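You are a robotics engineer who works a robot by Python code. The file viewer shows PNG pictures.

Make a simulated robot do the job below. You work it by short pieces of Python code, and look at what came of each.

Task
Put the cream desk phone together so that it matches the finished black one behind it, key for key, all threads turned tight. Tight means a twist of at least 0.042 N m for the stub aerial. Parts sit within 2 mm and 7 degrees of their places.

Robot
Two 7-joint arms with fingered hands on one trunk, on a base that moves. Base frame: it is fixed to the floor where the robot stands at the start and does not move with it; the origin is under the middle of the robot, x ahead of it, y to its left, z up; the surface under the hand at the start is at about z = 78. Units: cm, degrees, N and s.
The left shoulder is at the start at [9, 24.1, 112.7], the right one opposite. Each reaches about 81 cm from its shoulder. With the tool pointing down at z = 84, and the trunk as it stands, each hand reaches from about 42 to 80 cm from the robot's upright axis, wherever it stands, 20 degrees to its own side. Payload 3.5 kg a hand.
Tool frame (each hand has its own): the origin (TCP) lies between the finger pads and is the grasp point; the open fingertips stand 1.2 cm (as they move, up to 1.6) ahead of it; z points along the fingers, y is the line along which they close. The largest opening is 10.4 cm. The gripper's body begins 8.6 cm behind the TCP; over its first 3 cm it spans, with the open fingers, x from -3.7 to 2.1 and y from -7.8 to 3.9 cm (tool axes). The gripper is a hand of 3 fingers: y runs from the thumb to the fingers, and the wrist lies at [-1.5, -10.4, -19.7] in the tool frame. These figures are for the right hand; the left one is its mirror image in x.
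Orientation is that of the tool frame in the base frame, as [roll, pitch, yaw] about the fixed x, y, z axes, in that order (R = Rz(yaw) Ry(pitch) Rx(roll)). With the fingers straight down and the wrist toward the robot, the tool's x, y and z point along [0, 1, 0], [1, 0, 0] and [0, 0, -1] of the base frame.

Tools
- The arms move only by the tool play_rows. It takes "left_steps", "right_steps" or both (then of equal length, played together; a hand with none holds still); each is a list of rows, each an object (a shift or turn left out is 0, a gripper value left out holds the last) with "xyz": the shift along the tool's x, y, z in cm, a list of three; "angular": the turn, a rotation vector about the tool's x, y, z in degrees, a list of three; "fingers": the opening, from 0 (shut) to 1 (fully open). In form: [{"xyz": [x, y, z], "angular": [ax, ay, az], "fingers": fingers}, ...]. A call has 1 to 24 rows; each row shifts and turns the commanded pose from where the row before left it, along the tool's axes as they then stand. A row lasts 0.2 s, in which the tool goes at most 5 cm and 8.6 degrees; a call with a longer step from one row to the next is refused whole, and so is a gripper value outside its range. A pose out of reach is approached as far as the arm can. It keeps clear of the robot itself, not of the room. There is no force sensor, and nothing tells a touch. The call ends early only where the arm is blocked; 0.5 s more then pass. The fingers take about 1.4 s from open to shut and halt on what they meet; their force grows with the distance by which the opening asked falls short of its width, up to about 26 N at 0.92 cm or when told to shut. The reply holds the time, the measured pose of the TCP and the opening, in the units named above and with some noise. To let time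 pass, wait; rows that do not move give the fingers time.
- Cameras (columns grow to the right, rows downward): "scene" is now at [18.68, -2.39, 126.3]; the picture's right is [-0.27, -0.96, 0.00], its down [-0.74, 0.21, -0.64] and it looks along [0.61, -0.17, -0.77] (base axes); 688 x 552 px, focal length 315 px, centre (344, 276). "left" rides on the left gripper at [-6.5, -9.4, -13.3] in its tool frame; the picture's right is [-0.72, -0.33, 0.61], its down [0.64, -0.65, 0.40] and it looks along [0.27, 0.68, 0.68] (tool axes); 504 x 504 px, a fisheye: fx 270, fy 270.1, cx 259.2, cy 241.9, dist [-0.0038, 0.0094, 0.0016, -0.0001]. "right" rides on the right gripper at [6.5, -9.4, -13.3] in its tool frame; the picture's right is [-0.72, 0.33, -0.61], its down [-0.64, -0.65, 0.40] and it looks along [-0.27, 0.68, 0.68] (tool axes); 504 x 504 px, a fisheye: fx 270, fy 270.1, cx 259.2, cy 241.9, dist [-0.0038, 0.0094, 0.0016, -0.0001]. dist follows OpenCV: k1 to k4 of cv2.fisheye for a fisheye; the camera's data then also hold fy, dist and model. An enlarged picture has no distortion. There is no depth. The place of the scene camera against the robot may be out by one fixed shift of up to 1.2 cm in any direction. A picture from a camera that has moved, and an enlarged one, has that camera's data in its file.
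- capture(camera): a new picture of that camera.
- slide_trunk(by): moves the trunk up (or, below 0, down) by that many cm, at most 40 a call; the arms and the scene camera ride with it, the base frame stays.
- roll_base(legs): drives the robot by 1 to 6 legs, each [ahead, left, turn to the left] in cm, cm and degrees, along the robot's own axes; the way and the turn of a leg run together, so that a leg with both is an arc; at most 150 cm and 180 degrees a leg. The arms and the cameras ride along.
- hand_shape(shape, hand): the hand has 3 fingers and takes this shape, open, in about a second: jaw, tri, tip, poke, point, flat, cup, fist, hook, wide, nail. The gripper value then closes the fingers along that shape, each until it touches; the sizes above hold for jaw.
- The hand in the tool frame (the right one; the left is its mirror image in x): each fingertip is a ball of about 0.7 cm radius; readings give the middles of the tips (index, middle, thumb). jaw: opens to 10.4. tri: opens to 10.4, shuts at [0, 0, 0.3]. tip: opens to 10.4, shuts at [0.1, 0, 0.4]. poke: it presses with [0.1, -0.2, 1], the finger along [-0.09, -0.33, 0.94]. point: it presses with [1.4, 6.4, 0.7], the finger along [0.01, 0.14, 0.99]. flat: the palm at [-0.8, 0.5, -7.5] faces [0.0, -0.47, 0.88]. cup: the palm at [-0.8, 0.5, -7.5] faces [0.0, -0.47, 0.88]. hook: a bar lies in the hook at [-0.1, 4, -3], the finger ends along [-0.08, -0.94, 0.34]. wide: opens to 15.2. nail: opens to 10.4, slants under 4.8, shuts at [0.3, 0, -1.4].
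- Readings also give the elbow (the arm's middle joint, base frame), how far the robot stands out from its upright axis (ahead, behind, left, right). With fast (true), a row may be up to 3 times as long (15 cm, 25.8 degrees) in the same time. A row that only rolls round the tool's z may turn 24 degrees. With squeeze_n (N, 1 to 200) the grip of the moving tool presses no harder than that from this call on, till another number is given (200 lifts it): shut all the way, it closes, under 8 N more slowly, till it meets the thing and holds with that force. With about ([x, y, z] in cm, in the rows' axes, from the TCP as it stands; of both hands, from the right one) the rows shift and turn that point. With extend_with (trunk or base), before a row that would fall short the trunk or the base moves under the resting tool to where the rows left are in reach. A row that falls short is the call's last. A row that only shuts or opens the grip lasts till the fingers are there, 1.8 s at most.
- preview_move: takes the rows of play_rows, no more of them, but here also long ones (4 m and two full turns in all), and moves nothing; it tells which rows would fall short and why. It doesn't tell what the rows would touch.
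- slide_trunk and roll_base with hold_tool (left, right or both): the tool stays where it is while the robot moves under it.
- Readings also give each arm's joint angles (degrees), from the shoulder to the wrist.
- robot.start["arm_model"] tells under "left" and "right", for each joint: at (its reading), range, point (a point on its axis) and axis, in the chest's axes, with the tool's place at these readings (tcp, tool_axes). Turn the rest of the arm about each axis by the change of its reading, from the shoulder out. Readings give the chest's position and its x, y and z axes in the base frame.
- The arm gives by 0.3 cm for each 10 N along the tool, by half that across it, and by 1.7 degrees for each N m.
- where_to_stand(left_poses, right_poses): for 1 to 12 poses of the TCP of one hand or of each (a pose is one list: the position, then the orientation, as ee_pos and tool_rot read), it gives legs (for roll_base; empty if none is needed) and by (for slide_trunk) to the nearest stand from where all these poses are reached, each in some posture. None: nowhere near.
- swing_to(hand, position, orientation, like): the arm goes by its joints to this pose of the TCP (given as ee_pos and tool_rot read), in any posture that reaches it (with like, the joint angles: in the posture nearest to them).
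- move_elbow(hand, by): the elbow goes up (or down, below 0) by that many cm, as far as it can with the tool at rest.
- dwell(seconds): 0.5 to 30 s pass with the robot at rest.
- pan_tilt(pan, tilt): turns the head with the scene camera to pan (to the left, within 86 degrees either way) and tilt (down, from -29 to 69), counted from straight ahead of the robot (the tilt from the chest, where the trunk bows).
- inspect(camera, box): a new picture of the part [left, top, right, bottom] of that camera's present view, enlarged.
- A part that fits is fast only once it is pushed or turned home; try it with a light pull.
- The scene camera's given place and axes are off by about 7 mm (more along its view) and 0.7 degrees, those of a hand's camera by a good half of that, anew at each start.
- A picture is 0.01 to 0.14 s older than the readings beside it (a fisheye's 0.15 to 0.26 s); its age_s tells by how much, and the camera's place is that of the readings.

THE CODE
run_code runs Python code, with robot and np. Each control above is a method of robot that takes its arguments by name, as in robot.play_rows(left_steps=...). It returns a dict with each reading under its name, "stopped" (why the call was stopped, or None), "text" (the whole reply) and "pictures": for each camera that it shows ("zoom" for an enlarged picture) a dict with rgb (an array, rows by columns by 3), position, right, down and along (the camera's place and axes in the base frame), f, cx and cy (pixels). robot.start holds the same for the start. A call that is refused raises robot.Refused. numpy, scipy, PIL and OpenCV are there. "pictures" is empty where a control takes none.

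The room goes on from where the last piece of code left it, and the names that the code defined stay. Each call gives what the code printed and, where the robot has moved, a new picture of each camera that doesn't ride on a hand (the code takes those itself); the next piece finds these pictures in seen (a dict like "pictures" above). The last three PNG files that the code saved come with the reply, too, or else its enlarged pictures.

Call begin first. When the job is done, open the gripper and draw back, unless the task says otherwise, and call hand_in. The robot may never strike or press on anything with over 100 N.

Request:
begin()

```text
The code runs in /workdir/runs/start0.
t: 0.0
left_ee_pos: [46.56, 4.86, 119.64]
left_tool_rot: [-180.0, 0.0, 90.0]
left_finger_gap: 10.39
left_shape: jaw
left_fingertips: [[-0.71, 5.81, 0.34], [1.03, 5.83, 0.39], [-0.01, -5.86, 0.24]]
left_joint angles: [123.4, 17.0, -61.8, 99.2, 78.5, -115.2, 76.1]
left_elbow: [35.46, 30.44, 125.13]
right_ee_pos: [43.43, -39.55, 106.31]
right_tool_rot: [-179.9, 0.0, 90.0]
right_finger_gap: 10.37
right_shape: jaw
right_fingertips: [[0.63, 5.77, 0.25], [-1.13, 5.91, 0.38], [-0.01, -5.95, 0.2]]
right_joint angles: [46.3, 69.1, 6.9, 124.2, 74.9, -105.4, 30.5]
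right_elbow: [17.29, -52.47, 105.77]
trunk travel left (down, up): [-22.5, 52.9]
robot x, y, heading: [-0.23, 0.08, 0.2]
stands out: [54.2, 24.0, 37.1, 59.8]
chest position: [6.99, 0.07, 113.1]
chest axes: [[0.9807, 0.0, -0.1953], [0.0, 1.0, 0.0], [0.1953, 0.0, 0.9807]]
head pan, tilt: [-15.5, 50.5]
at 0 s; pictures: scene
```

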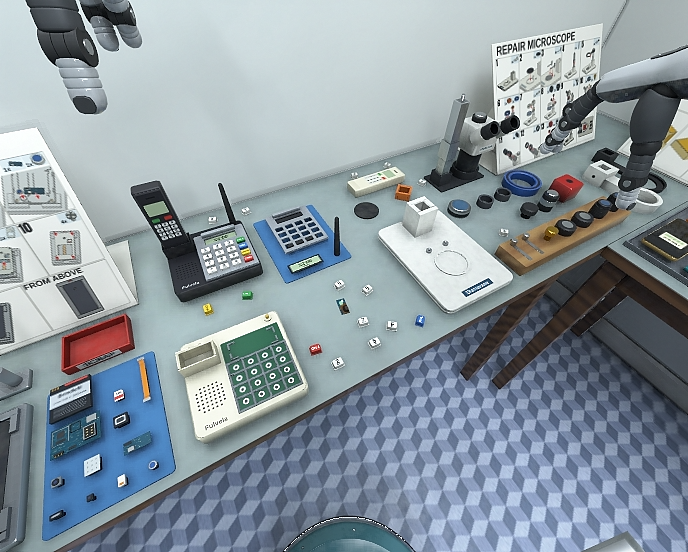

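```python
print(robot.start.keys())
print(robot.start['arm_model'])
from PIL import Image
def sv(p,n): Image.fromarray(p['rgb']).save(n)
r=robot.inspect(camera='scene',box=[120,170,290,310]); sv(r['pictures']['zoom'],'a.png')
r=robot.inspect(camera='scene',box=[165,290,325,450]); sv(r['pictures']['zoom'],'b.png')
r=robot.inspect(camera='scene',box=[240,160,440,390]); sv(r['pictures']['zoom'],'c.png')
print({k:v for k,v in r['pictures']['zoom'].items() if k!='rgb'})
```

```text
dict_keys(['stopped', 'text', 't', 'left_ee_pos', 'left_tool_rot', 'left_finger_gap', 'left_shape', 'left_fingertips', 'left_joint angles', 'left_elbow', 'right_ee_pos', 'right_tool_rot', 'right_finger_gap', 'right_shape', 'right_fingertips', 'right_joint angles', 'right_elbow', 'trunk travel left (down, up)', 'robot x, y, heading', 'stands out', 'chest position', 'chest axes', 'head pan, tilt', 'pictures', 'arm_model'])
{'left': {'at': [123.38, 16.96, -61.82, 99.15, 78.53, -115.17, 76.1], 'range': [[-66.0, 170.0], [-23.0, 147.0], [-147.0, 147.0], [2.0, 144.0], [-164.0, 164.0], [-115.0, 115.0], [-172.0, 172.0]], 'point': [[2.0, 17.35, 0.0], [2.0, 24.05, 0.0], [9.23, 26.69, 4.76], [25.96, 30.43, 17.41], [26.67, 23.04, 23.12], [23.42, 6.4, 31.55], [27.53, 6.41, 27.88]], 'axis': [[0.0, -1.0, 0.0], [-0.5503, 0.0, 0.835], [-0.7987, -0.2916, -0.5263], [0.6, -0.4518, -0.6602], [0.1717, 0.8788, -0.4453], [-0.6464, -0.2405, -0.7241], [-0.7459, -0.0007, 0.6661]], 'slides': [False, False, False, False, False, False, False], 'tcp': [37.51, 4.91, 14.23], 'tool_axes': [[-0.0007, 1.0, 0.0002], [0.9808, 0.0006, 0.1948], [0.1948, 0.0004, -0.9808]]}, 'right': {'at': [46.27, 69.11, 6.95, 124.19, 74.9, -105.4, 30.47], 'range': [[-66.0, 170.0], [-23.0, 147.0], [-147.0, 147.0], [2.0, 144.0], [-164.0, 164.0], [-115.0, 115.0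], [-172.0, 172.0]], 'point': [[2.0, -17.35, 0.0], [2.0, -24.05, 0.0], [4.33, -32.51, -2.23], [11.51, -52.35, -5.15], [16.26, -50.28, 2.65], [22.99, -41.02, 17.72], [27.09, -41.03, 14.06]], 'axis': [[0.0, -1.0, 0.0], [-0.6912, 0.0, -0.7226], [0.2576, -0.9343, -0.2464], [-0.7538, -0.3539, 0.5537], [0.3553, 0.4893, 0.7964], [0.3373, -0.8617, 0.379], [0.7461, -0.0007, -0.6658]], 'slides': [False, False, False, False, False, False, False], 'tcp': [37.08, -39.53, 0.42], 'tool_axes': [[0.0003, 1.0, -0.0007], [0.9808, -0.0002, 0.1952], [0.1952, -0.0008, -0.9808]]}}
{'position': array([ 18.68,  -2.39, 126.3 ]), 'right': array([-0.2674, -0.9636,  0.    ]), 'down': array([-0.743 ,  0.2062, -0.6367]), 'along': array([ 0.6135, -0.1703, -0.7711]), 'f': 756.2, 'cx': 353.6, 'cy': 278.4, 'age_s': 0.03}
at 0 s; pictures: a.png, b.png, c.png
```

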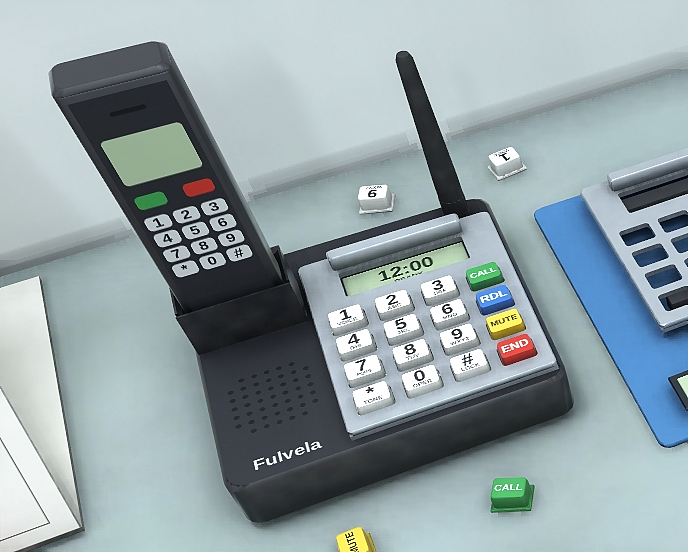

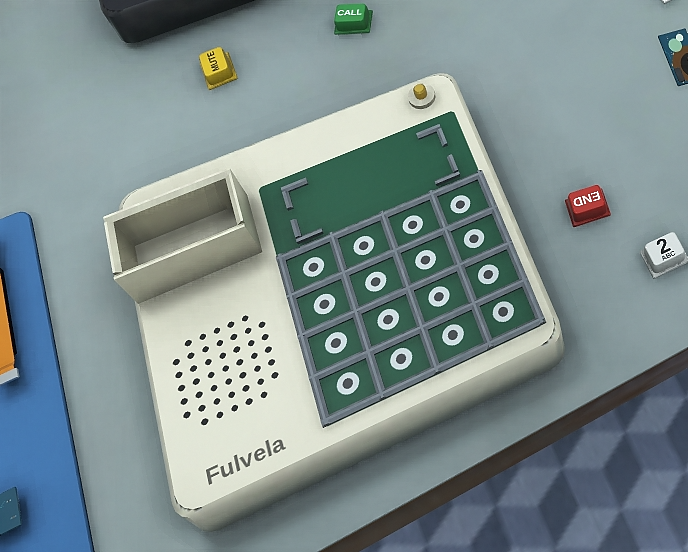

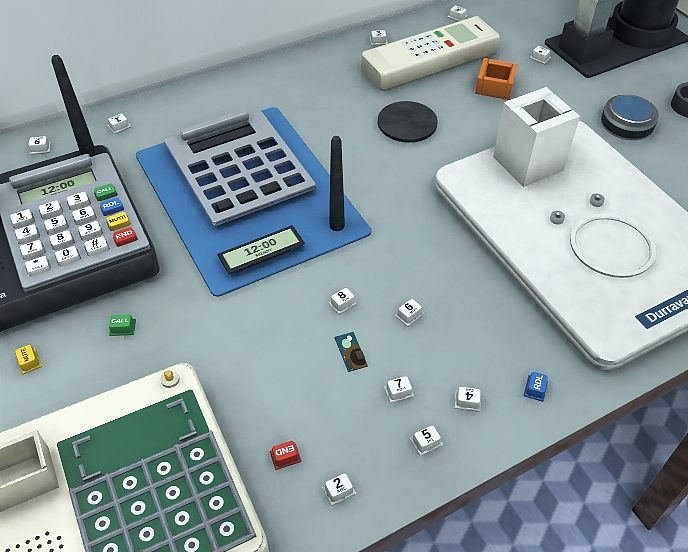

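```python
r=robot.inspect(camera='scene',box=[335,145,445,225]); sv(r['pictures']['zoom'],'a.png')
r=robot.inspect(camera='scene',box=[245,190,365,300]); sv(r['pictures']['zoom'],'b.png')
r=robot.inspect(camera='scene',box=[20,300,200,550]); sv(r['pictures']['zoom'],'c.png')
print(r['text'])
```

```text
2.21 times; it has an f, cx and cy of its own
at 0 s; pictures: a.png, b.png, c.png
```

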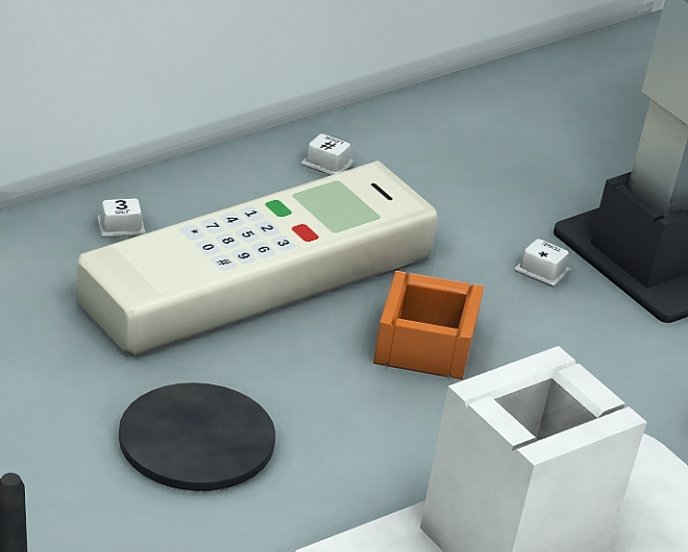

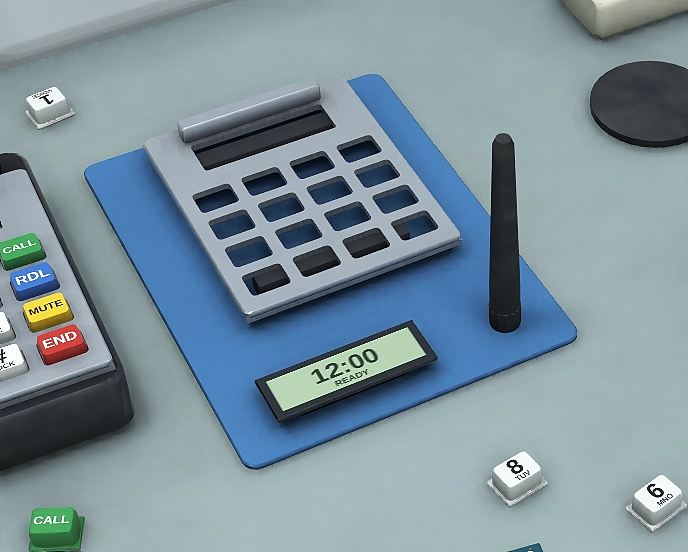

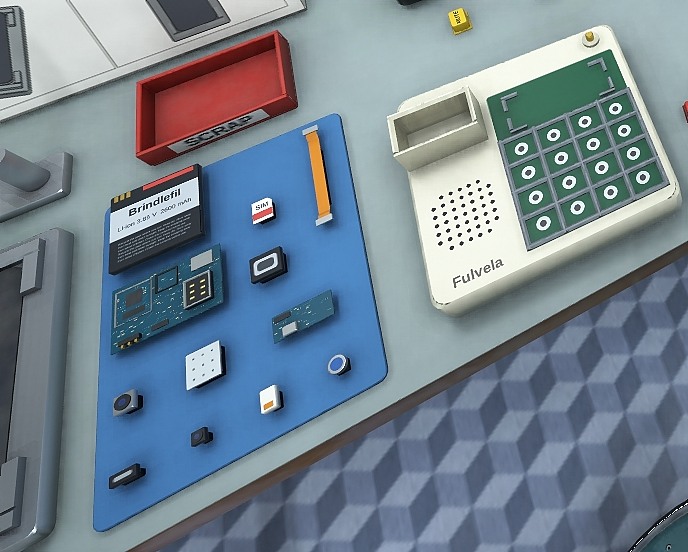

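```python
import cv2, time
from scipy.spatial.transform import Rotation as Rot
np.set_printoptions(precision=2,suppress=True,linewidth=150)
def ray(p,u,v):
    if 'dist' in p and p.get('dist') is not None:
        K=np.array([[p['f'],0,p['cx']],[0,p.get('fy',p['f']),p['cy']],[0,0,1.]])
        xy=cv2.fisheye.undistortPoints(np.array([[[u,v]]],float),K,np.array(p['dist'],float))[0,0]
        x,y=xy
    else:
        x=(u-p['cx'])/p['f']; y=(v-p['cy'])/p['f']
    d=np.array(p['right'])*x+np.array(p['down'])*y+np.array(p['along'])
    return np.array(p['position'],float),d/np.linalg.norm(d)
def hit(p,u,v,z):
    o,d=ray(p,u,v); return o+d*(z-o[2])/d[2]
S0=robot.start['pictures']['scene']
for n,(u,v,z) in dict(k9=(212,218,79),k1=(245,210,79),mute=(208,308,79),call=(247,294,79),end=(315,348,79),k2=(338,362,79),k8=(339,284,79),k6=(367,289,79),k7=(363,321,79),k4=(392,325,79),k5=(375,342,79),rdl=(420,320,79),k3=(354,174,79),kh=(387,163,79),ks=(422,181,79),
  hs1=(352,187,80),hs2=(402,172,80),aer=(337,255,78),disp=(305,264,78.5),plate=(297,230,80),cream_fl=(200,440,80),cream_fr=(309,388,80),cream_br=(275,311,81),edge1=(60,548,78),edge2=(600,250,78),wall1=(140,238,78),wall2=(400,157,78),blk_fl=(180,295,80),blk_fr=(262,266,80)).items():
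    print(n,hit(S0,u,v,z))
r=robot.capture(camera='left'); sv(r['pictures']['left'],'a.png'); print({k:v for k,v in r['pictures']['left'].items() if k!='rgb'})
r=robot.capture(camera='right'); sv(r['pictures']['right'],'b.png')
```

```text
k9 [81.05 11.75 79.  ]
k1 [81.96  4.23 79.  ]
mute [55.66 12.69 79.  ]
call [56.95  5.7  79.  ]
end [42.85 -4.17 79.  ]
k2 [39.5  -7.18 79.  ]
k8 [ 54.66 -11.39  79.  ]
k6 [ 52.1  -16.16  79.  ]
k7 [ 45.64 -13.31  79.  ]
k4 [ 43.54 -17.88  79.  ]
k5 [ 41.25 -14.    79.  ]
rdl [ 43.17 -22.96  79.  ]
k3 [ 89.47 -24.8   79.  ]
kh [ 92.18 -35.13  79.  ]
ks [ 81.68 -40.86  79.  ]
hs1 [ 82.62 -22.2   80.  ]
hs2 [ 85.5 -36.7  80. ]
aer [ 63.02 -13.17  78.  ]
disp [61.87 -6.16 78.5 ]
plate [70.69 -6.26 80.  ]
cream_fl [33.34 13.46 80.  ]
cream_fr [36.28 -1.92 80.  ]
cream_br [50.4   1.03 81.  ]
edge1 [26.47 29.65 78.  ]
edge2 [ 49.44 -67.6   78.  ]
wall1 [79.63 27.43 78.  ]
wall2 [ 95.74 -40.57  78.  ]
blk_fl [59.17 17.27 80.  ]
blk_fr [62.25  2.17 80.  ]
{'position': array([ 37.03,  -1.71, 133.04]), 'right': array([-0.32, -0.72, -0.61]), 'down': array([-0.65,  0.64, -0.41]), 'along': array([ 0.68,  0.27, -0.68]), 'f': 270.0, 'cx': 259.2, 'cy': 241.9, 'fy': 270.1, 'dist': array([-0.  ,  0.01,  0.  , -0.  ]), 'model': 'fisheye', 'age_s': 0.217}
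at 0 s; pictures: a.png, b.png
```

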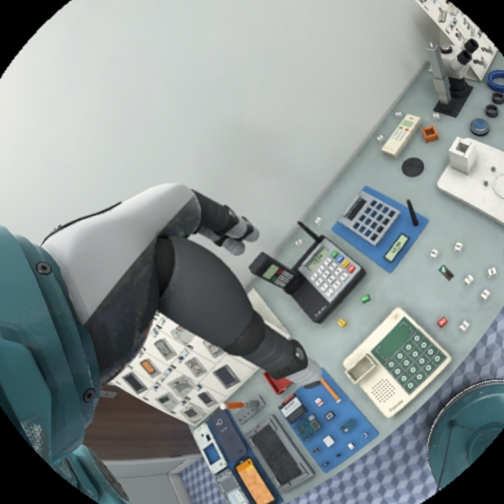

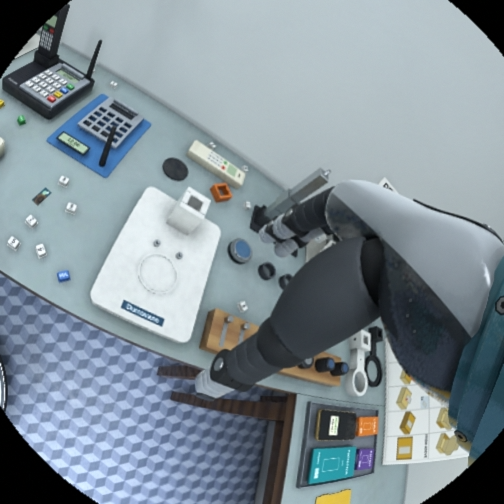

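```python
r=robot.inspect(camera='scene',box=[440,175,560,285]); sv(r['pictures']['zoom'],'a.png')
r=robot.inspect(camera='right',box=[200,260,290,350]); sv(r['pictures']['zoom'],'b.png')
print({k:v for k,v in r['pictures']['zoom'].items() if k!='rgb'})
print(hit(S0,503,231,79))
r=robot.inspect(camera='scene',box=[185,210,265,290]); sv(r['pictures']['zoom'],'c.png')
```

```text
{'position': array([ 34.02, -33.12, 119.59]), 'right': array([ 0.33, -0.72,  0.61]), 'down': array([-0.65, -0.64, -0.4 ]), 'along': array([ 0.68, -0.27, -0.68]), 'f': 1385.4, 'cx': 331.4, 'cy': -93.1, 'age_s': 0.172}
[ 59.34 -50.09  79.  ]
at 0 s; pictures: a.png, b.png, c.png
```

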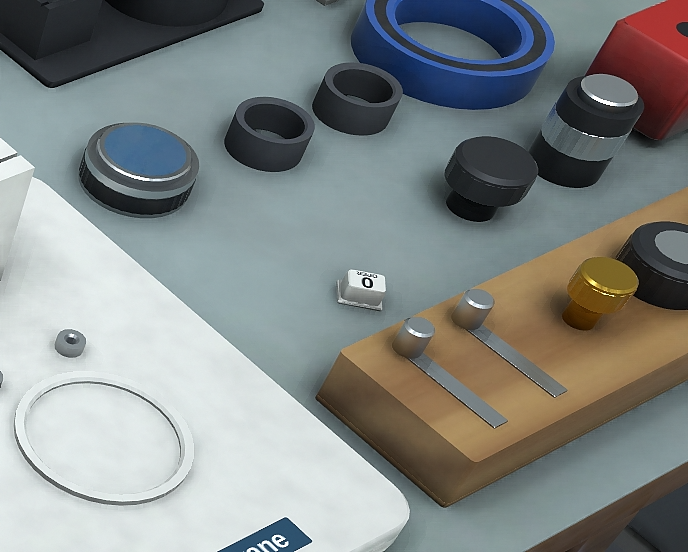

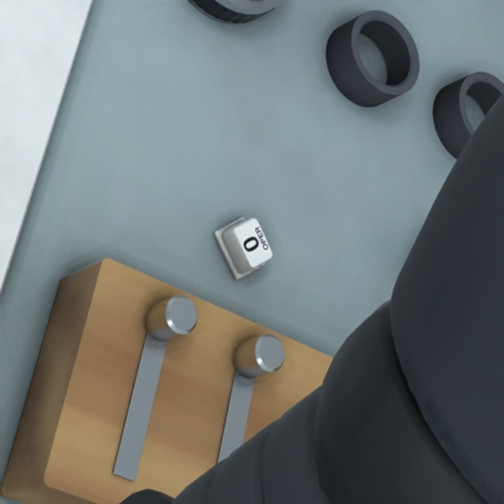

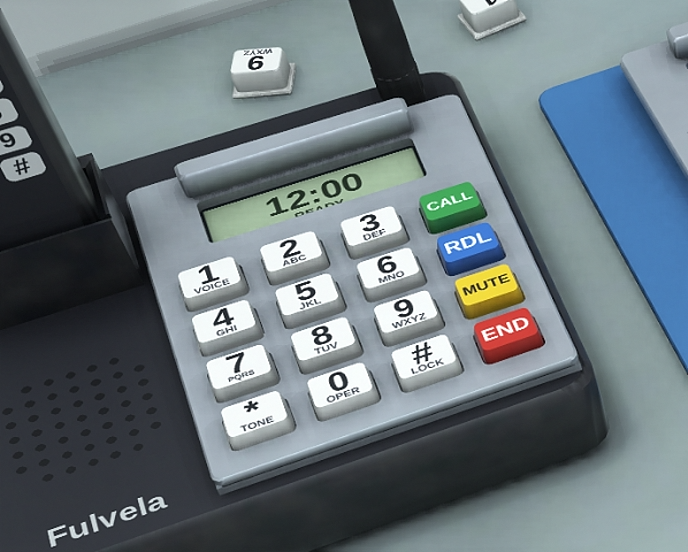

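```python
r=robot.capture(camera='right'); print(r.keys()); print(r['text'])
for i in range(5):
    r=robot.dwell(seconds=0.5); print(r['t'],r['right_ee_pos'],r['right_tool_rot'],r['right_joint angles'],r['robot x, y, heading'],r['chest position'])
print(r['text'])
for i in range(3):
    r=robot.capture(camera='right'); p=r['pictures']['right']; print(p['position'].tolist(),p['right'].tolist(),p['along'].tolist())
import os; print(os.cpu_count())
```

```text
dict_keys(['stopped', 'text', 'taken', 'pictures'])
taken
0.5 [43.43, -39.54, 106.31] [-179.9, 0.0, 90.0] [46.3, 69.1, 7.0, 124.2, 74.9, -105.4, 30.5] [-0.23, 0.08, 0.2] [6.99, 0.07, 113.1]
1.0 [43.43, -39.55, 106.31] [-179.9, 0.0, 90.0] [46.3, 69.1, 6.9, 124.2, 74.9, -105.4, 30.5] [-0.23, 0.08, 0.2] [6.99, 0.07, 113.1]
1.5 [43.43, -39.55, 106.31] [-179.9, 0.0, 90.0] [46.3, 69.1, 6.9, 124.2, 74.9, -105.4, 30.5] [-0.23, 0.08, 0.2] [6.99, 0.07, 113.1]
2.0 [43.43, -39.55, 106.31] [-179.9, 0.0, 90.0] [46.3, 69.1, 6.9, 124.2, 74.9, -105.4, 30.5] [-0.23, 0.08, 0.2] [6.99, 0.07, 113.1]
2.5 [43.43, -39.55, 106.31] [-179.9, 0.0, 90.0] [46.3, 69.1, 6.9, 124.2, 74.9, -105.4, 30.5] [-0.23, 0.08, 0.2] [6.99, 0.07, 113.1]
t: 2.5
left_ee_pos: [46.56, 4.86, 119.64]
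left_tool_rot: [-180.0, 0.0, 90.0]
left_finger_gap: 10.39
left_shape: jaw
left_fingertips: [[-0.71, 5.81, 0.34], [1.03, 5.83, 0.39], [-0.01, -5.86, 0.24]]
left_joint angles: [123.4, 17.0, -61.8, 99.2, 78.5, -115.2, 76.1]
left_elbow: [35.46, 30.44, 125.13]
right_ee_pos: [43.43, -39.55, 106.31]
right_tool_rot: [-179.9, 0.0, 90.0]
right_finger_gap: 10.37
right_shape: jaw
right_fingertips: [[0.63, 5.77, 0.25], [-1.13, 5.91, 0.38], [-0.01, -5.95, 0.2]]
right_joint angles: [46.3, 69.1, 6.9, 124.2, 74.9, -105.4, 30.5]
right_elbow: [17.29, -52.47, 105.77]
trunk travel left (down, up): [-22.5, 52.9]
robot x, y, heading: [-0.23, 0.08, 0.2]
stands out: [54.2, 24.0, 37.1, 59.8]
chest position: [6.99, 0.07, 113.1]
chest axes: [[0.9807, 0.0, -0.1953], [0.0, 1.0, 0.0], [0.1953, 0.0, 0.9807]]
head pan, tilt: [-15.5, 50.5]
[34.02, -33.12, 119.59] [0.3257, -0.7188, 0.6141] [0.6832, -0.27, -0.6784]
[34.02, -33.12, 119.59] [0.3257, -0.7188, 0.6141] [0.6832, -0.27, -0.6784]
[34.02, -33.12, 119.59] [0.3257, -0.7188, 0.6141] [0.6832, -0.27, -0.6784]
2
at 3 s; pictures: scene
```

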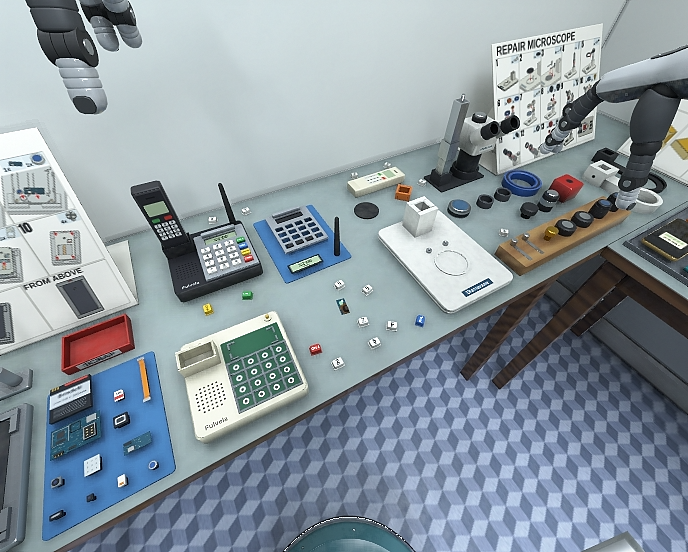

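```python
AM=robot.start['arm_model']
ST=dict(r)  # placeholder
ST=robot.dwell(seconds=0.5)
def rv(a,th):
    a=np.asarray(a,float); a=a/np.linalg.norm(a)
    K=np.array([[0,-a[2],a[1]],[a[2],0,-a[0]],[-a[1],a[0],0]])
    return np.eye(3)+np.sin(th)*K+(1-np.cos(th))*K@K
def fk(hand,q,full=False):
    m=AM[hand]; R=np.eye(3); t=np.zeros(3); pts=[]; axs=[]
    for i in range(7):
        a=np.array(m['axis'][i]); p=np.array(m['point'][i])
        pts.append(R@p+t); axs.append(R@a)
        Ri=rv(a,np.radians(q[i]-m['at'][i])); ti=p-Ri@p
        t=R@ti+t; R=R@Ri
    P=R@np.array(m['tcp'])+t; RR=R@np.array(m['tool_axes']).T
    return (P,RR,np.array(pts),np.array(axs)) if full else (P,RR)
def chest(st=None):
    st=st or ST
    return np.array(st['chest position']),np.array(st['chest axes']).T
def ik(hand,P,R,q0,C=None,it=60,margin=2):
    cp,cR=C or chest()
    Pc=cR.T@(np.array(P)-cp); Rc=cR.T@R
    lo,hi=np.array(AM[hand]['range']).T; lo=lo+margin; hi=hi-margin
    q=np.clip(np.array(q0,float),lo,hi)
    for k in range(it):
        p,r_,pts,axs=fk(hand,q,True)
        e=np.r_[Pc-p,20*Rot.from_matrix(Rc@r_.T).as_rotvec()]
        if np.linalg.norm(e)<0.02: return q,0.
        J=np.vstack([np.cross(axs,p-pts).T,20*axs.T])
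        free=np.ones(7,bool)
        for _ in range(3):
            Jf=J*free
            dq=Jf.T@np.linalg.solve(Jf@Jf.T+1.0*np.eye(6),e)
            dq=np.degrees(dq); m=np.abs(dq).max()
            if m>15: dq*=15/m
            bad=((q+dq<lo)&(q<=lo+1e-6))|((q+dq>hi)&(q>=hi-1e-6))
            if not (bad&free).any(): break
            free&=~bad
        q=np.clip(q+dq,lo,hi)
    return q,np.linalg.norm(e)
def Rd(psi,tilt=0):
    # fingers down; psi = heading of tool y (thumb->fingers) in the base frame
    return Rot.from_euler('z',psi,degrees=True).as_matrix()@np.array([[0,1,0],[1,0,0],[0,0,-1.]]).T@Rot.from_euler('x',tilt,degrees=True).as_matrix()
cp,cR=chest()
p,R=fk('right',ST['right_joint angles']); print(cR@p+cp, Rot.from_matrix(cR@R).as_euler('xyz',degrees=True))
def yawrange(hand,P,C=None):
    rng=np.random.default_rng(0)
    q0=np.array(AM['right']['at']); 
    if hand=='left': q0=q0*np.array([1,1,1,1,1,1,1])
    q,e=ik(hand,P,Rd(0),q0,C,200)
    if e>0: return None
    out=[]
    for s in (-1,1):
        qq=q.copy(); a=0
        while abs(a)<200:
            q2,e=ik(hand,P,Rd(a+s*10),qq,C)
            if e>0: break
            a+=s*10; qq=q2
        out.append(a)
    return out
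t0=time.time()
for x in (40,45,50,55,60,65,70,75):
    print(x,[yawrange('right',[x,y,82]) for y in (10,0,-10,-20,-30,-40)])
print(time.time()-t0)
```

```text
[ 43.44 -39.44 106.26] [-179.98    0.03   89.99]
40 [[-40, 180], [-60, 200], [-60, 200], None, [0, 200], [-130, 200]]
45 [[-50, 160], [-80, 200], [-80, 200], [-80, 200], [-90, 200], [-200, 200]]
50 [[-40, 130], [-110, 170], [-90, 200], [-100, 200], [-110, 200], [-200, 180]]
55 [[-30, 110], [-80, 130], [-130, 150], [-80, 190], [-120, 180], [-160, 110]]
60 [[-20, 80], [-60, 100], [-80, 110], [-120, 110], [-130, 100], [-130, 80]]
65 [[0, 50], [-40, 70], [-70, 80], [-90, 80], [-100, 70], [-100, 50]]
70 [None, [-20, 40], [-50, 50], [-60, 50], [-70, 40], [-70, 20]]
75 [None, None, [0, 10], [-30, 20], [-40, 10], None]
5.805929183959961
at 3 s; pictures: scene
```

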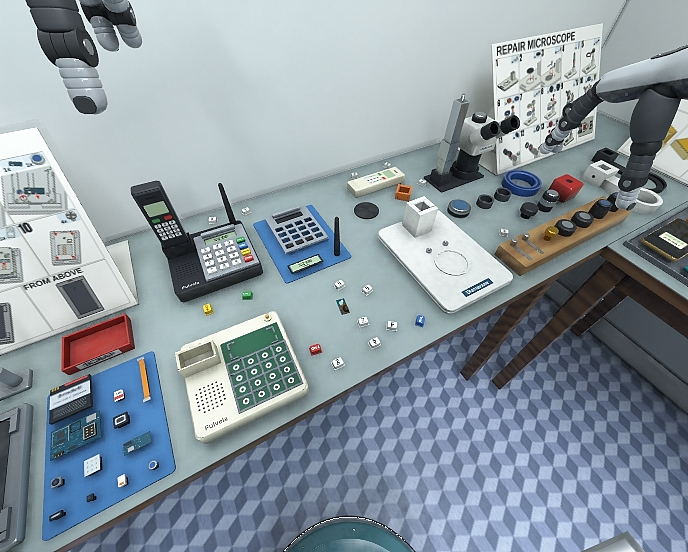

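```python
def upd(r):
    global ST
    if 'right_ee_pos' in r: ST=r
    if r.get('stopped'): print('STOPPED:',r['stopped'])
    return r
def pose(h='right'):
    return np.array(ST[h+'_ee_pos'],float),Rot.from_euler('xyz',ST[h+'_tool_rot'],degrees=True).as_matrix()
def psi_of(R): return np.degrees(np.arctan2(R[1,1],R[0,1]))
CMD={h:pose(h) for h in('left','right')}
def sync(h=None):
    for k in ([h] if h else ['left','right']): CMD[k]=pose(k)
def mkrows(p0,R0,way,step=4.0,ang=8.0):
    rows=[]
    for (p1,R1) in way:
        p1=np.array(p1,float)
        w=Rot.from_matrix(R0.T@R1).as_rotvec()
        n=max(1,int(np.ceil(max(np.linalg.norm(p1-p0)/step,np.degrees(np.linalg.norm(w))/ang)-1e-6)))
        dR=Rot.from_rotvec(w/n).as_matrix(); dp=(p1-p0)/n
        for i in range(n):
            rows.append({'xyz':(R0.T@dp).tolist(),'angular':np.degrees(w/n).tolist()})
            R0=R0@dR
        p0=p1; R0=R1
    return rows
def go(p=None,R=None,h='right',step=4.0,ang=8.0,f=None,way=None,quiet=False,**kw):
    p0,R0=CMD[h]
    if way is None: way=[(p0 if p is None else p, R0 if R is None else R)]
    rows=mkrows(p0,R0,way,step,ang)
    if f is not None: rows[0]['fingers']=float(f)
    for i in range(0,len(rows),24):
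        r=upd(robot.play_rows(**{h+'_steps':rows[i:i+24]},**kw))
        if r.get('stopped'):
            sync(h); print(r['text']); return False
    CMD[h]=(np.array(way[-1][0],float),way[-1][1])
    pm,Rm=pose(h)
    e=pm-CMD[h][0]; ea=np.degrees(Rot.from_matrix(Rm@CMD[h][1].T).as_rotvec())
    if not quiet or np.linalg.norm(e)>0.3: print(h,'at',pm,'psi %.1f'%psi_of(Rm),'err',e,ea,'gap',ST[h+'_finger_gap'])
    return True
def grip(f,h='right',**kw):
    r=upd(robot.play_rows(**{h+'_steps':[{'fingers':float(f)}]},**kw))
    print('gap',ST[h+'_finger_gap'],ST[h+'_fingertips'])
    return r
def prev(way,h='right'):
    rows=mkrows(*CMD[h],way,step=400,ang=85)
    r=robot.preview_move(**{h+'_steps':rows}); print(r['text']); return r
prev([([42,42,112],Rd(0))],'left')
go([42,42,112],Rd(0),'left')
r=upd(robot.roll_base(legs=[[-8,12,0]])); print(r['text']); sync()
print(robot.where_to_stand(right_poses=[[92,-35,80,180,0,90]])['text'])
```

```text
every row is in reach
left fingertips at the last pose, as now bent (base frame): [[47.8, 41.4, 111.8], [47.9, 43.2, 111.7], [36.1, 42.0, 111.9]]
left at [ 41.86  41.93 112.12] psi -0.0 err [-0.14 -0.07  0.12] [-0.1  0.  -0. ] gap 10.39
t: 7.2
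left_ee_pos: [34.07, 54.0, 111.95]
left_tool_rot: [-180.0, 0.0, 89.9]
left_finger_gap: 10.39
left_shape: jaw
left_fingertips: [[-0.71, 5.81, 0.34], [1.03, 5.83, 0.39], [-0.01, -5.86, 0.24]]
left_joint angles: [121.1, 88.7, -69.8, 117.3, 91.1, -93.0, 28.5]
left_elbow: [3.81, 66.29, 115.07]
right_ee_pos: [35.53, -27.42, 106.26]
right_tool_rot: [-179.9, 0.1, 89.9]
right_finger_gap: 10.37
right_shape: jaw
right_fingertips: [[0.63, 5.77, 0.25], [-1.13, 5.91, 0.38], [-0.01, -5.95, 0.2]]
right_joint angles: [45.6, 68.9, 7.2, 124.3, 74.6, -105.2, 30.4]
right_elbow: [9.35, -40.02, 106.06]
trunk travel left (down, up): [-22.7, 52.7]
robot x, y, heading: [-7.9, 12.33, 0.3]
stands out: [51.1, 24.0, 60.5, 59.7]
chest position: [-0.93, 12.1, 113.35]
chest axes: [[0.9812, -0.0023, -0.1929], [0.0022, 1.0, -0.0004], [0.1929, -0.0001, 0.9812]]
head pan, tilt: [-15.5, 50.5]
legs: [[37.5, -30.0, 0.0]]
by: 0.0
at 7 s; pictures: scene
```

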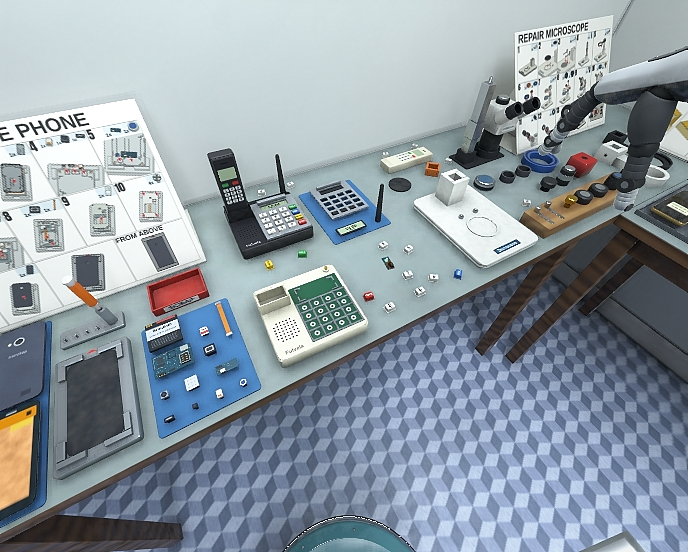

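```python
go([42,0,93],Rd(12),way=[([42,-10,104],Rd(12)),([42,0,92],Rd(12))])
def cap(h='right'):
    return robot.capture(camera=h)['pictures'][h]
def zoom(box,h='right'):
    return robot.inspect(camera=h,box=[int(round(b)) for b in box])['pictures']['zoom']
upd(robot.hand_shape(shape='tip',hand='right'))
grip(0.15)
p=cap(); sv(p,'a.png')
z=zoom([170,130,370,330]); sv(z,'b.png')
upd(robot.hand_shape(shape='nail',hand='right'))
grip(0.15)
z=zoom([170,130,370,330]); sv(z,'c.png')
```

```text
right at [41.86 -0.15 92.11] psi 11.9 err [-0.14 -0.15  0.11] [ 0.17  0.14 -0.1 ] gap 10.36
gap 1.37 [[0.1, 1.17, 0.37], [-0.88, -0.29, -4.62], [-0.02, -1.48, 0.21]]
gap 1.48 [[0.33, 1.42, -1.38], [-0.88, -0.45, -4.64], [0.19, -1.65, -1.55]]
at 15 s; pictures: scene, a.png, b.png, c.png
```

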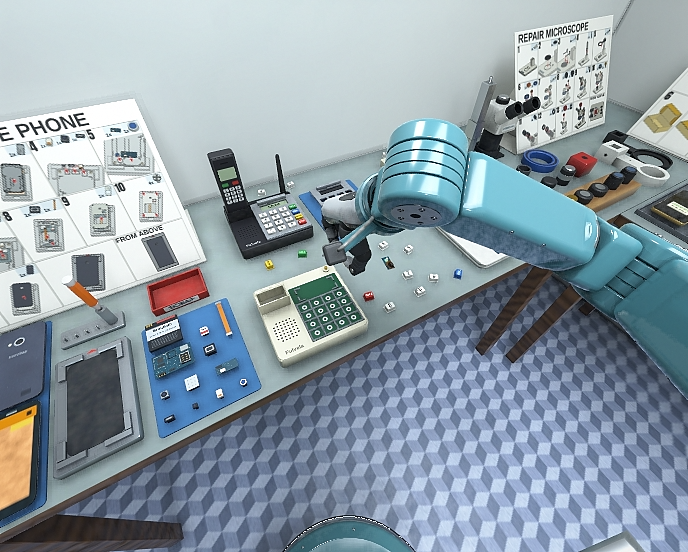

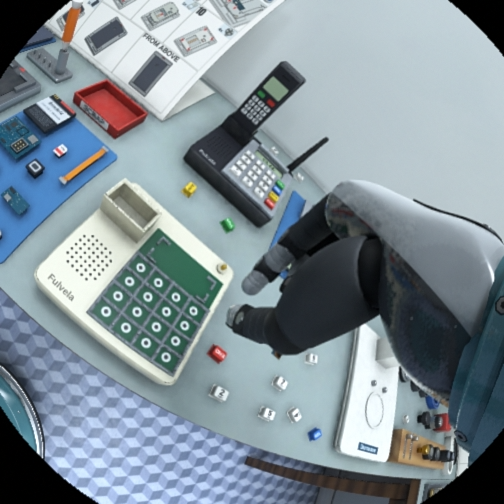

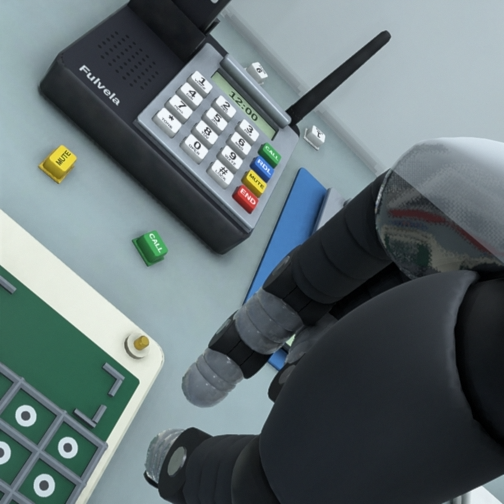

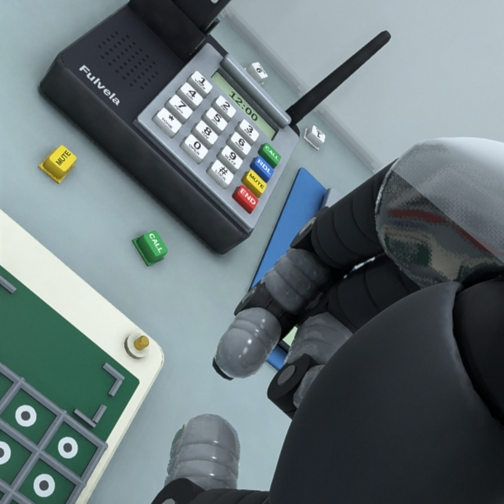

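```python
upd(robot.hand_shape(shape='tip',hand='right'))
def proj(p,X):
    X=np.atleast_2d(np.array(X,float))-np.array(p['position'])
    c=np.c_[X@np.array(p['right']),X@np.array(p['down']),X@np.array(p['along'])]
    if p.get('dist') is not None:
        r_=np.hypot(c[:,0],c[:,1])+1e-12; th=np.arctan2(r_,c[:,2]); k=p['dist']
        td=th*(1+k[0]*th**2+k[1]*th**4+k[2]*th**6+k[3]*th**8)
        return np.c_[p['f']*td*c[:,0]/r_+p['cx'],p['fy']*td*c[:,1]/r_+p['cy']]
    return np.c_[p['f']*c[:,0]/c[:,2]+p['cx'],p['f']*c[:,1]/c[:,2]+p['cy']]
def zoomat(X,size,h='right',p=None):
    p=p or cap(h)
    u,v=proj(p,X)[0]; H,W=p['rgb'].shape[:2]
    sx=size*W/H
    u=np.clip(u,sx/2,W-sx/2); v=np.clip(v,size/2,H-size/2)
    return zoom([u-sx/2,v-size/2,u+sx/2,v+size/2],h)
grip(0.15)
go([44,3,88],Rd(12))
p=cap(); sv(p,'a.png')
z=zoomat([41,3,81],170); sv(z,'b.png'); print({k:v for k,v in z.items() if k!='rgb'})
z2=zoomat([40,1,81],84); sv(z2,'c.png')
```

```text
gap 1.42 [[0.01, 1.51, 0.43], [-0.88, -0.45, -4.64], [0.06, -1.61, 0.35]]
right at [43.9   2.91 88.2 ] psi 11.9 err [-0.1  -0.09  0.2 ] [ 0.27  0.16 -0.1 ] gap 1.37
{'position': array([ 33.39,   7.18, 101.46]), 'right': array([ 0.47, -0.64,  0.61]), 'down': array([-0.51, -0.76, -0.41]), 'along': array([ 0.72, -0.12, -0.68]), 'f': 564.2, 'cx': 481.1, 'cy': -23.4, 'age_s': 0.172}
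at 20 s; pictures: scene, a.png, b.png, c.png
```

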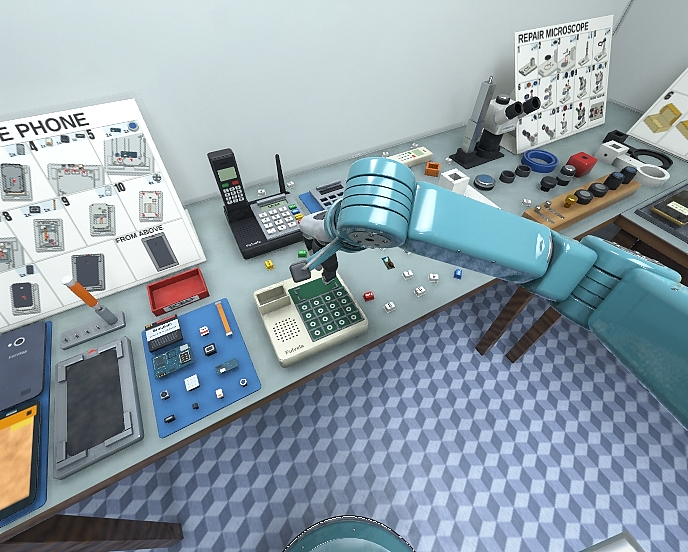

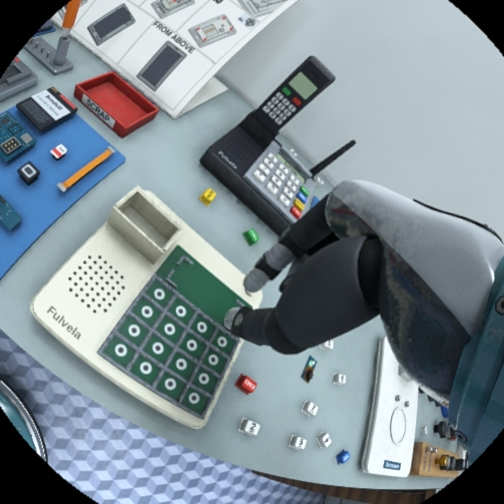

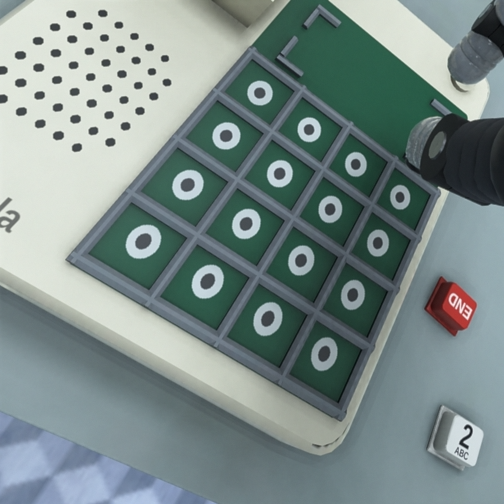

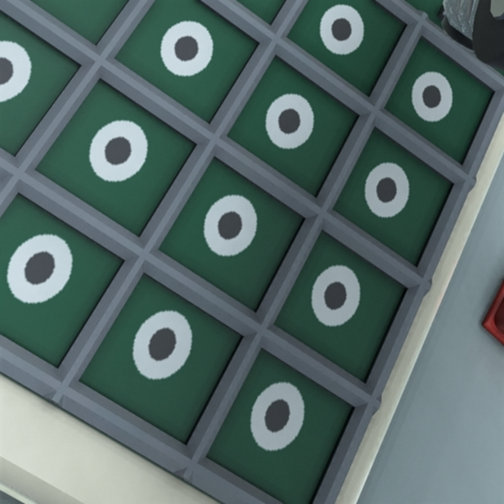

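```python
def rings(z):
    im=z['rgb'].astype(float); g=cv2.GaussianBlur(im.min(2),(0,0),0.7)
    m=(g>135).astype(np.uint8)
    cs,hi=cv2.findContours(m,cv2.RETR_CCOMP,cv2.CHAIN_APPROX_NONE)
    out=[]
    if hi is None: return np.zeros((0,2))
    for c,h_ in zip(cs,hi[0]):
        if h_[3]!=-1 or h_[2]==-1 or len(c)<20: continue
        A=cv2.contourArea(c)
        if A>8000: continue
        e=cv2.fitEllipse(c); Ae=np.pi*e[1][0]*e[1][1]/4
        if abs(A/Ae-1)>0.04: continue
        ch=cs[h_[2]]; Ah=cv2.contourArea(ch)
        if not 0.1<Ah/A<0.4: continue
        mk=np.zeros(m.shape,np.uint8); cv2.drawContours(mk,[ch],-1,1,-1); mk=cv2.dilate(mk,np.ones((3,3),np.uint8))
        ys,xs=np.nonzero(mk); w=np.clip(175-g[ys,xs],0,90)
        cx,cy=(xs*w).sum()/w.sum(),(ys*w).sum()/w.sum()
        if np.hypot(cx-e[0][0],cy-e[0][1])>1.5: continue
        out.append((cx,cy))
    return np.array(out).reshape(-1,2)
u=rings(z); print(len(u)); X0=np.array([hit(z,a,b,80.5) for a,b in u]); print(X0)
VIEWS=[]
def calview(h='right'):
    p=cap(h); z=zoomat(X0.mean(0),170,h,p); u=rings(z)
    VIEWS.append(dict(z=z,u=u,pose=pose(h),h=h)); print('rings',len(u))
calview()
c=X0.mean(0)
for psi,tl,off in [(12,0,(0,6,11)),(12,0,(8,3,8)),(-30,0,(3,0,9)),(-70,0,(0,-2,9)),(-20,0,(3,2,15)),(12,-20,(3,2,10)),(12,15,(3,2,10))]:
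    R=Rd(psi,tl); go(c+np.array(off),R); calview()
```

```text
15
[[38.15 -1.17 80.5 ]
 [37.73  1.1  80.5 ]
 [40.01 -0.81 80.5 ]
 [37.3   3.37 80.5 ]
 [39.59  1.45 80.5 ]
 [36.88  5.65 80.5 ]
 [39.16  3.73 80.5 ]
 [41.46  1.81 80.5 ]
 [43.75 -0.09 80.5 ]
 [38.74  6.   80.5 ]
 [41.04  4.08 80.5 ]
 [43.33  2.16 80.5 ]
 [40.61  6.35 80.5 ]
 [42.91  4.44 80.5 ]
 [42.49  6.71 80.5 ]]
rings 12
right at [40.06  8.87 91.43] psi 11.9 err [-0.15 -0.11 -0.07] [ 0.29  0.06 -0.1 ] gap 1.37
rings 15
right at [48.24  5.87 88.44] psi 12.1 err [ 0.03 -0.11 -0.06] [0.1  0.02 0.1 ] gap 1.37
rings 8
right at [43.28  2.92 89.72] psi -30.1 err [ 0.07 -0.06  0.22] [-0.01 -0.22 -0.1 ] gap 1.37
rings 12
right at [40.4   0.89 89.67] psi -70.2 err [ 0.19 -0.09  0.17] [ 0.16 -0.15 -0.2 ] gap 1.37
rings 16
right at [43.38  4.92 95.73] psi -19.8 err [ 0.17 -0.06  0.23] [ 0.03 -0.22  0.2 ] gap 1.37
rings 14
right at [43.21  4.95 90.67] psi 11.8 err [ 0.   -0.03  0.17] [ 0.12 -0.08 -0.2 ] gap 1.37
rings 13
right at [43.19  5.01 90.64] psi 11.8 err [-0.02  0.03  0.14] [ 0.14 -0.18 -0.2 ] gap 1.37
rings 15
at 31 s; pictures: scene, 064_zoom.png, 067_zoom.png, 070_zoom.png
```

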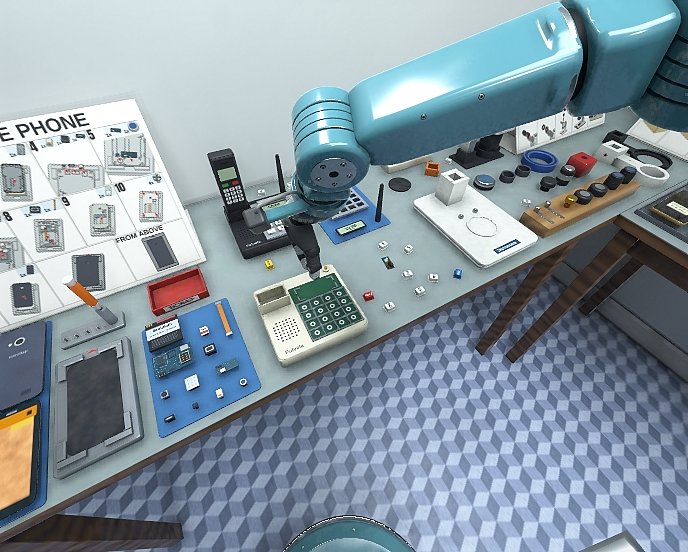

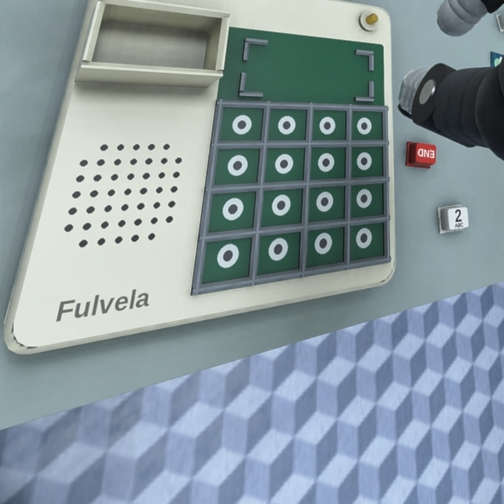

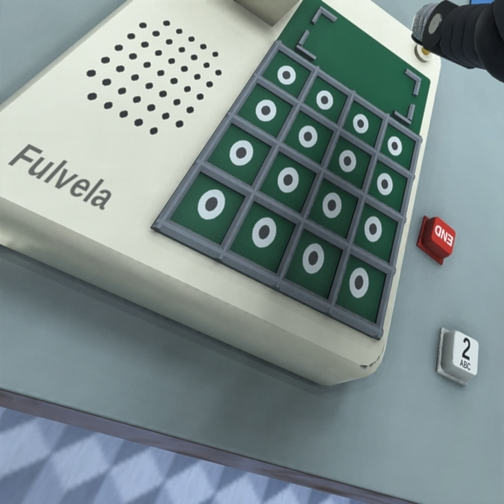

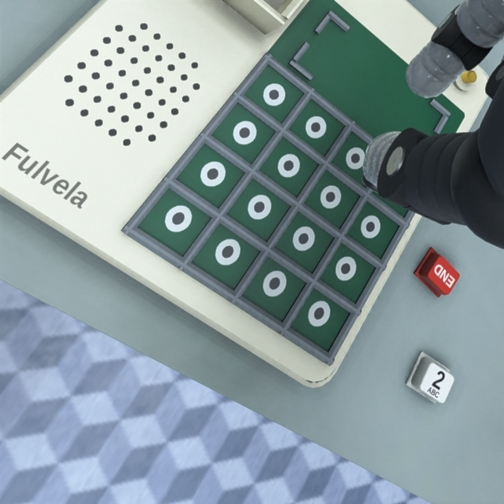

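```python
for psi,tl,off in [(55,0,(2,2,9)),(102,0,(0,3,8)),(102,0,(-3,3,13))]:
    R=Rd(psi,tl); go(c+np.array(off),R); calview()
from scipy.optimize import least_squares
def corr(p,x):
    # x: rotvec (rad) and shift, in the camera's own axes
    Rc=np.array([p['right'],p['down'],p['along']],float).T
    U,_,Vt=np.linalg.svd(Rc); Rc=U@Vt
    R2=Rc@Rot.from_rotvec(x[:3]).as_matrix()
    q=dict(p); q['position']=np.array(p['position'])+Rc@x[3:6]; q['right'],q['down'],q['along']=R2.T
    return q
def gridpts(g):
    # g: cx,cy,cz,yaw,pitch_row,pitch_col ; rows 0 (top, far) .. 3, cols 0 (left) .. 3
    a=np.radians(g[3]); fw=np.array([np.cos(a),np.sin(a),0]); rt=np.array([np.sin(a),-np.cos(a),0])
    return np.array([g[:3]+fw*(1.5-i)*g[4]+rt*(j-1.5)*g[5] for i in range(4) for j in range(4)])
g0=np.array([40.3,2.8,80.5,10.7,1.9,2.32])
def assoc(x,g):
    G=gridpts(g)
    for V in VIEWS:
        q=corr(V['z'],x); P=np.array([hit(q,a,b,g[2]) for a,b in V['u']])
        d=np.linalg.norm(P[:,None]-G[None],axis=2); V['id']=d.argmin(1); V['d']=d.min(1)
        print((P-G[V['id']]).mean(0),V['d'].max())
assoc(np.zeros(6),g0)
```

```text
right at [42.29  4.89 89.76] psi 55.1 err [ 0.08 -0.09  0.26] [ 0.19 -0.25  0.1 ] gap 1.37
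rings 17
right at [40.34  5.94 88.72] psi 102.1 err [ 0.13 -0.04  0.22] [0.2  0.04 0.1 ] gap 1.37
rings 16
right at [37.27  5.96 93.69] psi 101.9 err [ 0.06 -0.02  0.19] [ 0.16 -0.27 -0.1 ] gap 1.37
rings 16
[ 0.02 -0.04  0.  ] 0.05279450198942228
[-0.09 -0.06  0.  ] 0.12022048089392105
[-0.26 -0.06  0.  ] 0.28838708611260155
[-0.01  0.34  0.  ] 0.37008604365537706
[0.42 0.48 0.  ] 0.6487960785577476
[-0.03  0.32  0.  ] 0.39972907181205025
[-0.17  0.08  0.  ] 0.23164751753888488
[-0.08  0.06  0.  ] 0.13912284439555325
[-0.   -0.53  0.  ] 4.809832543130447
[ 0.29 -0.23  0.  ] 0.49160920984090656
[ 0.26 -0.3   0.  ] 0.42765331962505665
at 35 s; pictures: scene, 074_zoom.png, 077_zoom.png, 080_zoom.png
```

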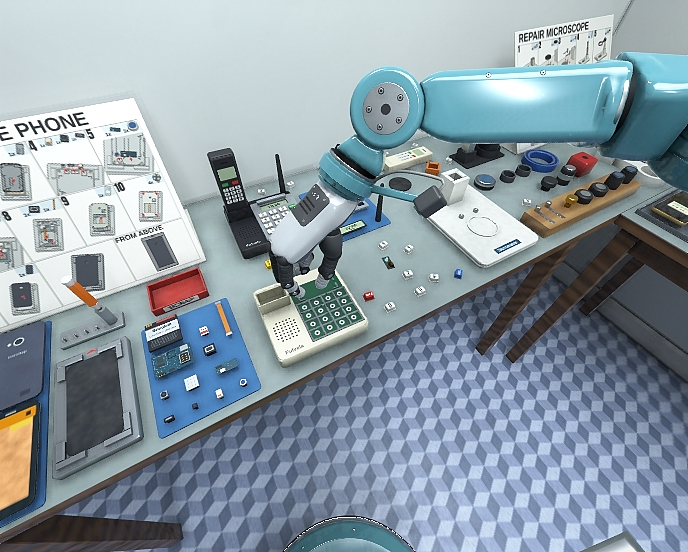

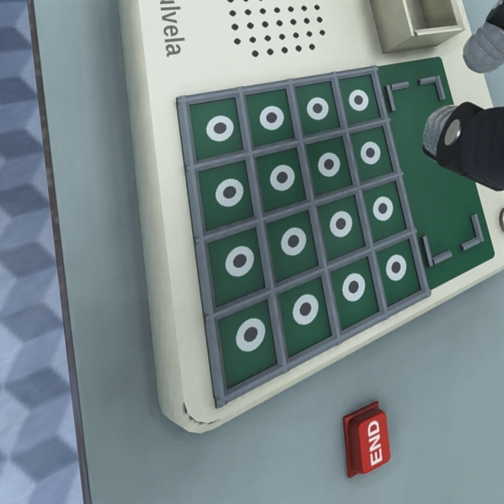

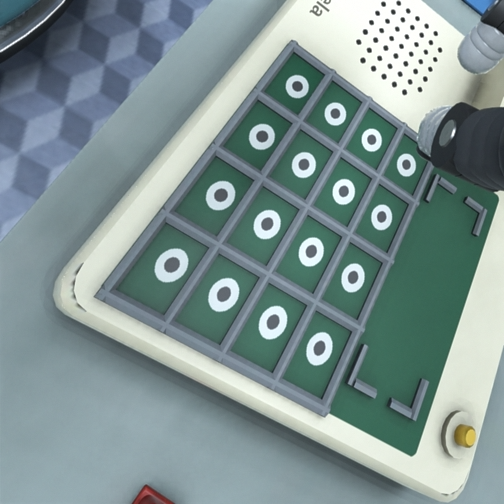

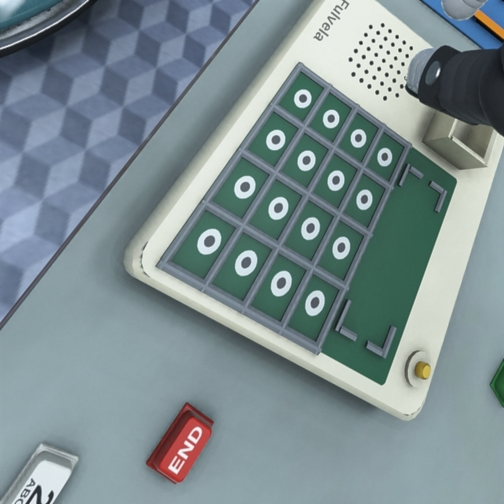

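```python
def fitcal(h='right',g=None,verbose=True):
    Vs=[V for V in VIEWS if V['h']==h]
    def res(v):
        x=v[:6]; G=gridpts(v[6:12]); out=[]
        for V in Vs:
            ok=V['d']<1.0
            out.append((proj(corr(V['z'],x),G[V['id'][ok]])-V['u'][ok]).ravel())
        return np.concatenate(out)
    s=least_squares(res,np.r_[np.zeros(6),g0],x_scale=np.r_[.01,.01,.01,.3,.3,.3,.3,.3,.3,1,.03,.03])
    print('rms px',np.sqrt(np.mean(s.fun**2))); print('rot deg',np.degrees(s.x[:3]),'shift',s.x[3:6]); print('grid',np.round(s.x[6:],3).tolist())
    G=gridpts(s.x[6:])
    for V in Vs:
        ok=V['d']<1; q=corr(V['z'],s.x[:6]); P=np.array([hit(q,a,b,s.x[8]) for a,b in V['u'][ok]])
        print(np.round((P-G[V['id'][ok]]).mean(0),3).tolist(),np.round((P-G[V['id'][ok]]).std(0),3).tolist())
    return s.x[:6],s.x[6:]
xr,GR=fitcal()
```

```text
rms px 1.7175081545813322
rot deg [-0.05  0.52 -0.59] shift [-0.17 -0.09  0.71]
grid [40.608, 2.88, 80.725, 11.159, 1.85, 2.239]
[0.083, -0.107, 0.0] [0.011, 0.014, 0.0]
[-0.028, -0.06, 0.0] [0.007, 0.027, 0.0]
[-0.031, -0.04, 0.0] [0.012, 0.014, 0.0]
[-0.03, 0.045, 0.0] [0.008, 0.015, 0.0]
[0.111, 0.046, 0.0] [0.017, 0.019, 0.0]
[0.012, -0.035, 0.0] [0.014, 0.01, 0.0]
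[-0.008, -0.005, 0.0] [0.004, 0.025, 0.0]
[-0.02, 0.011, 0.0] [0.015, 0.009, 0.0]
[-0.057, -0.092, 0.0] [0.013, 0.014, 0.0]
[-0.022, 0.063, 0.0] [0.061, 0.054, 0.0]
[-0.022, 0.084, 0.0] [0.013, 0.014, 0.0]
at 35 s; pictures: none, as the robot has not moved
```

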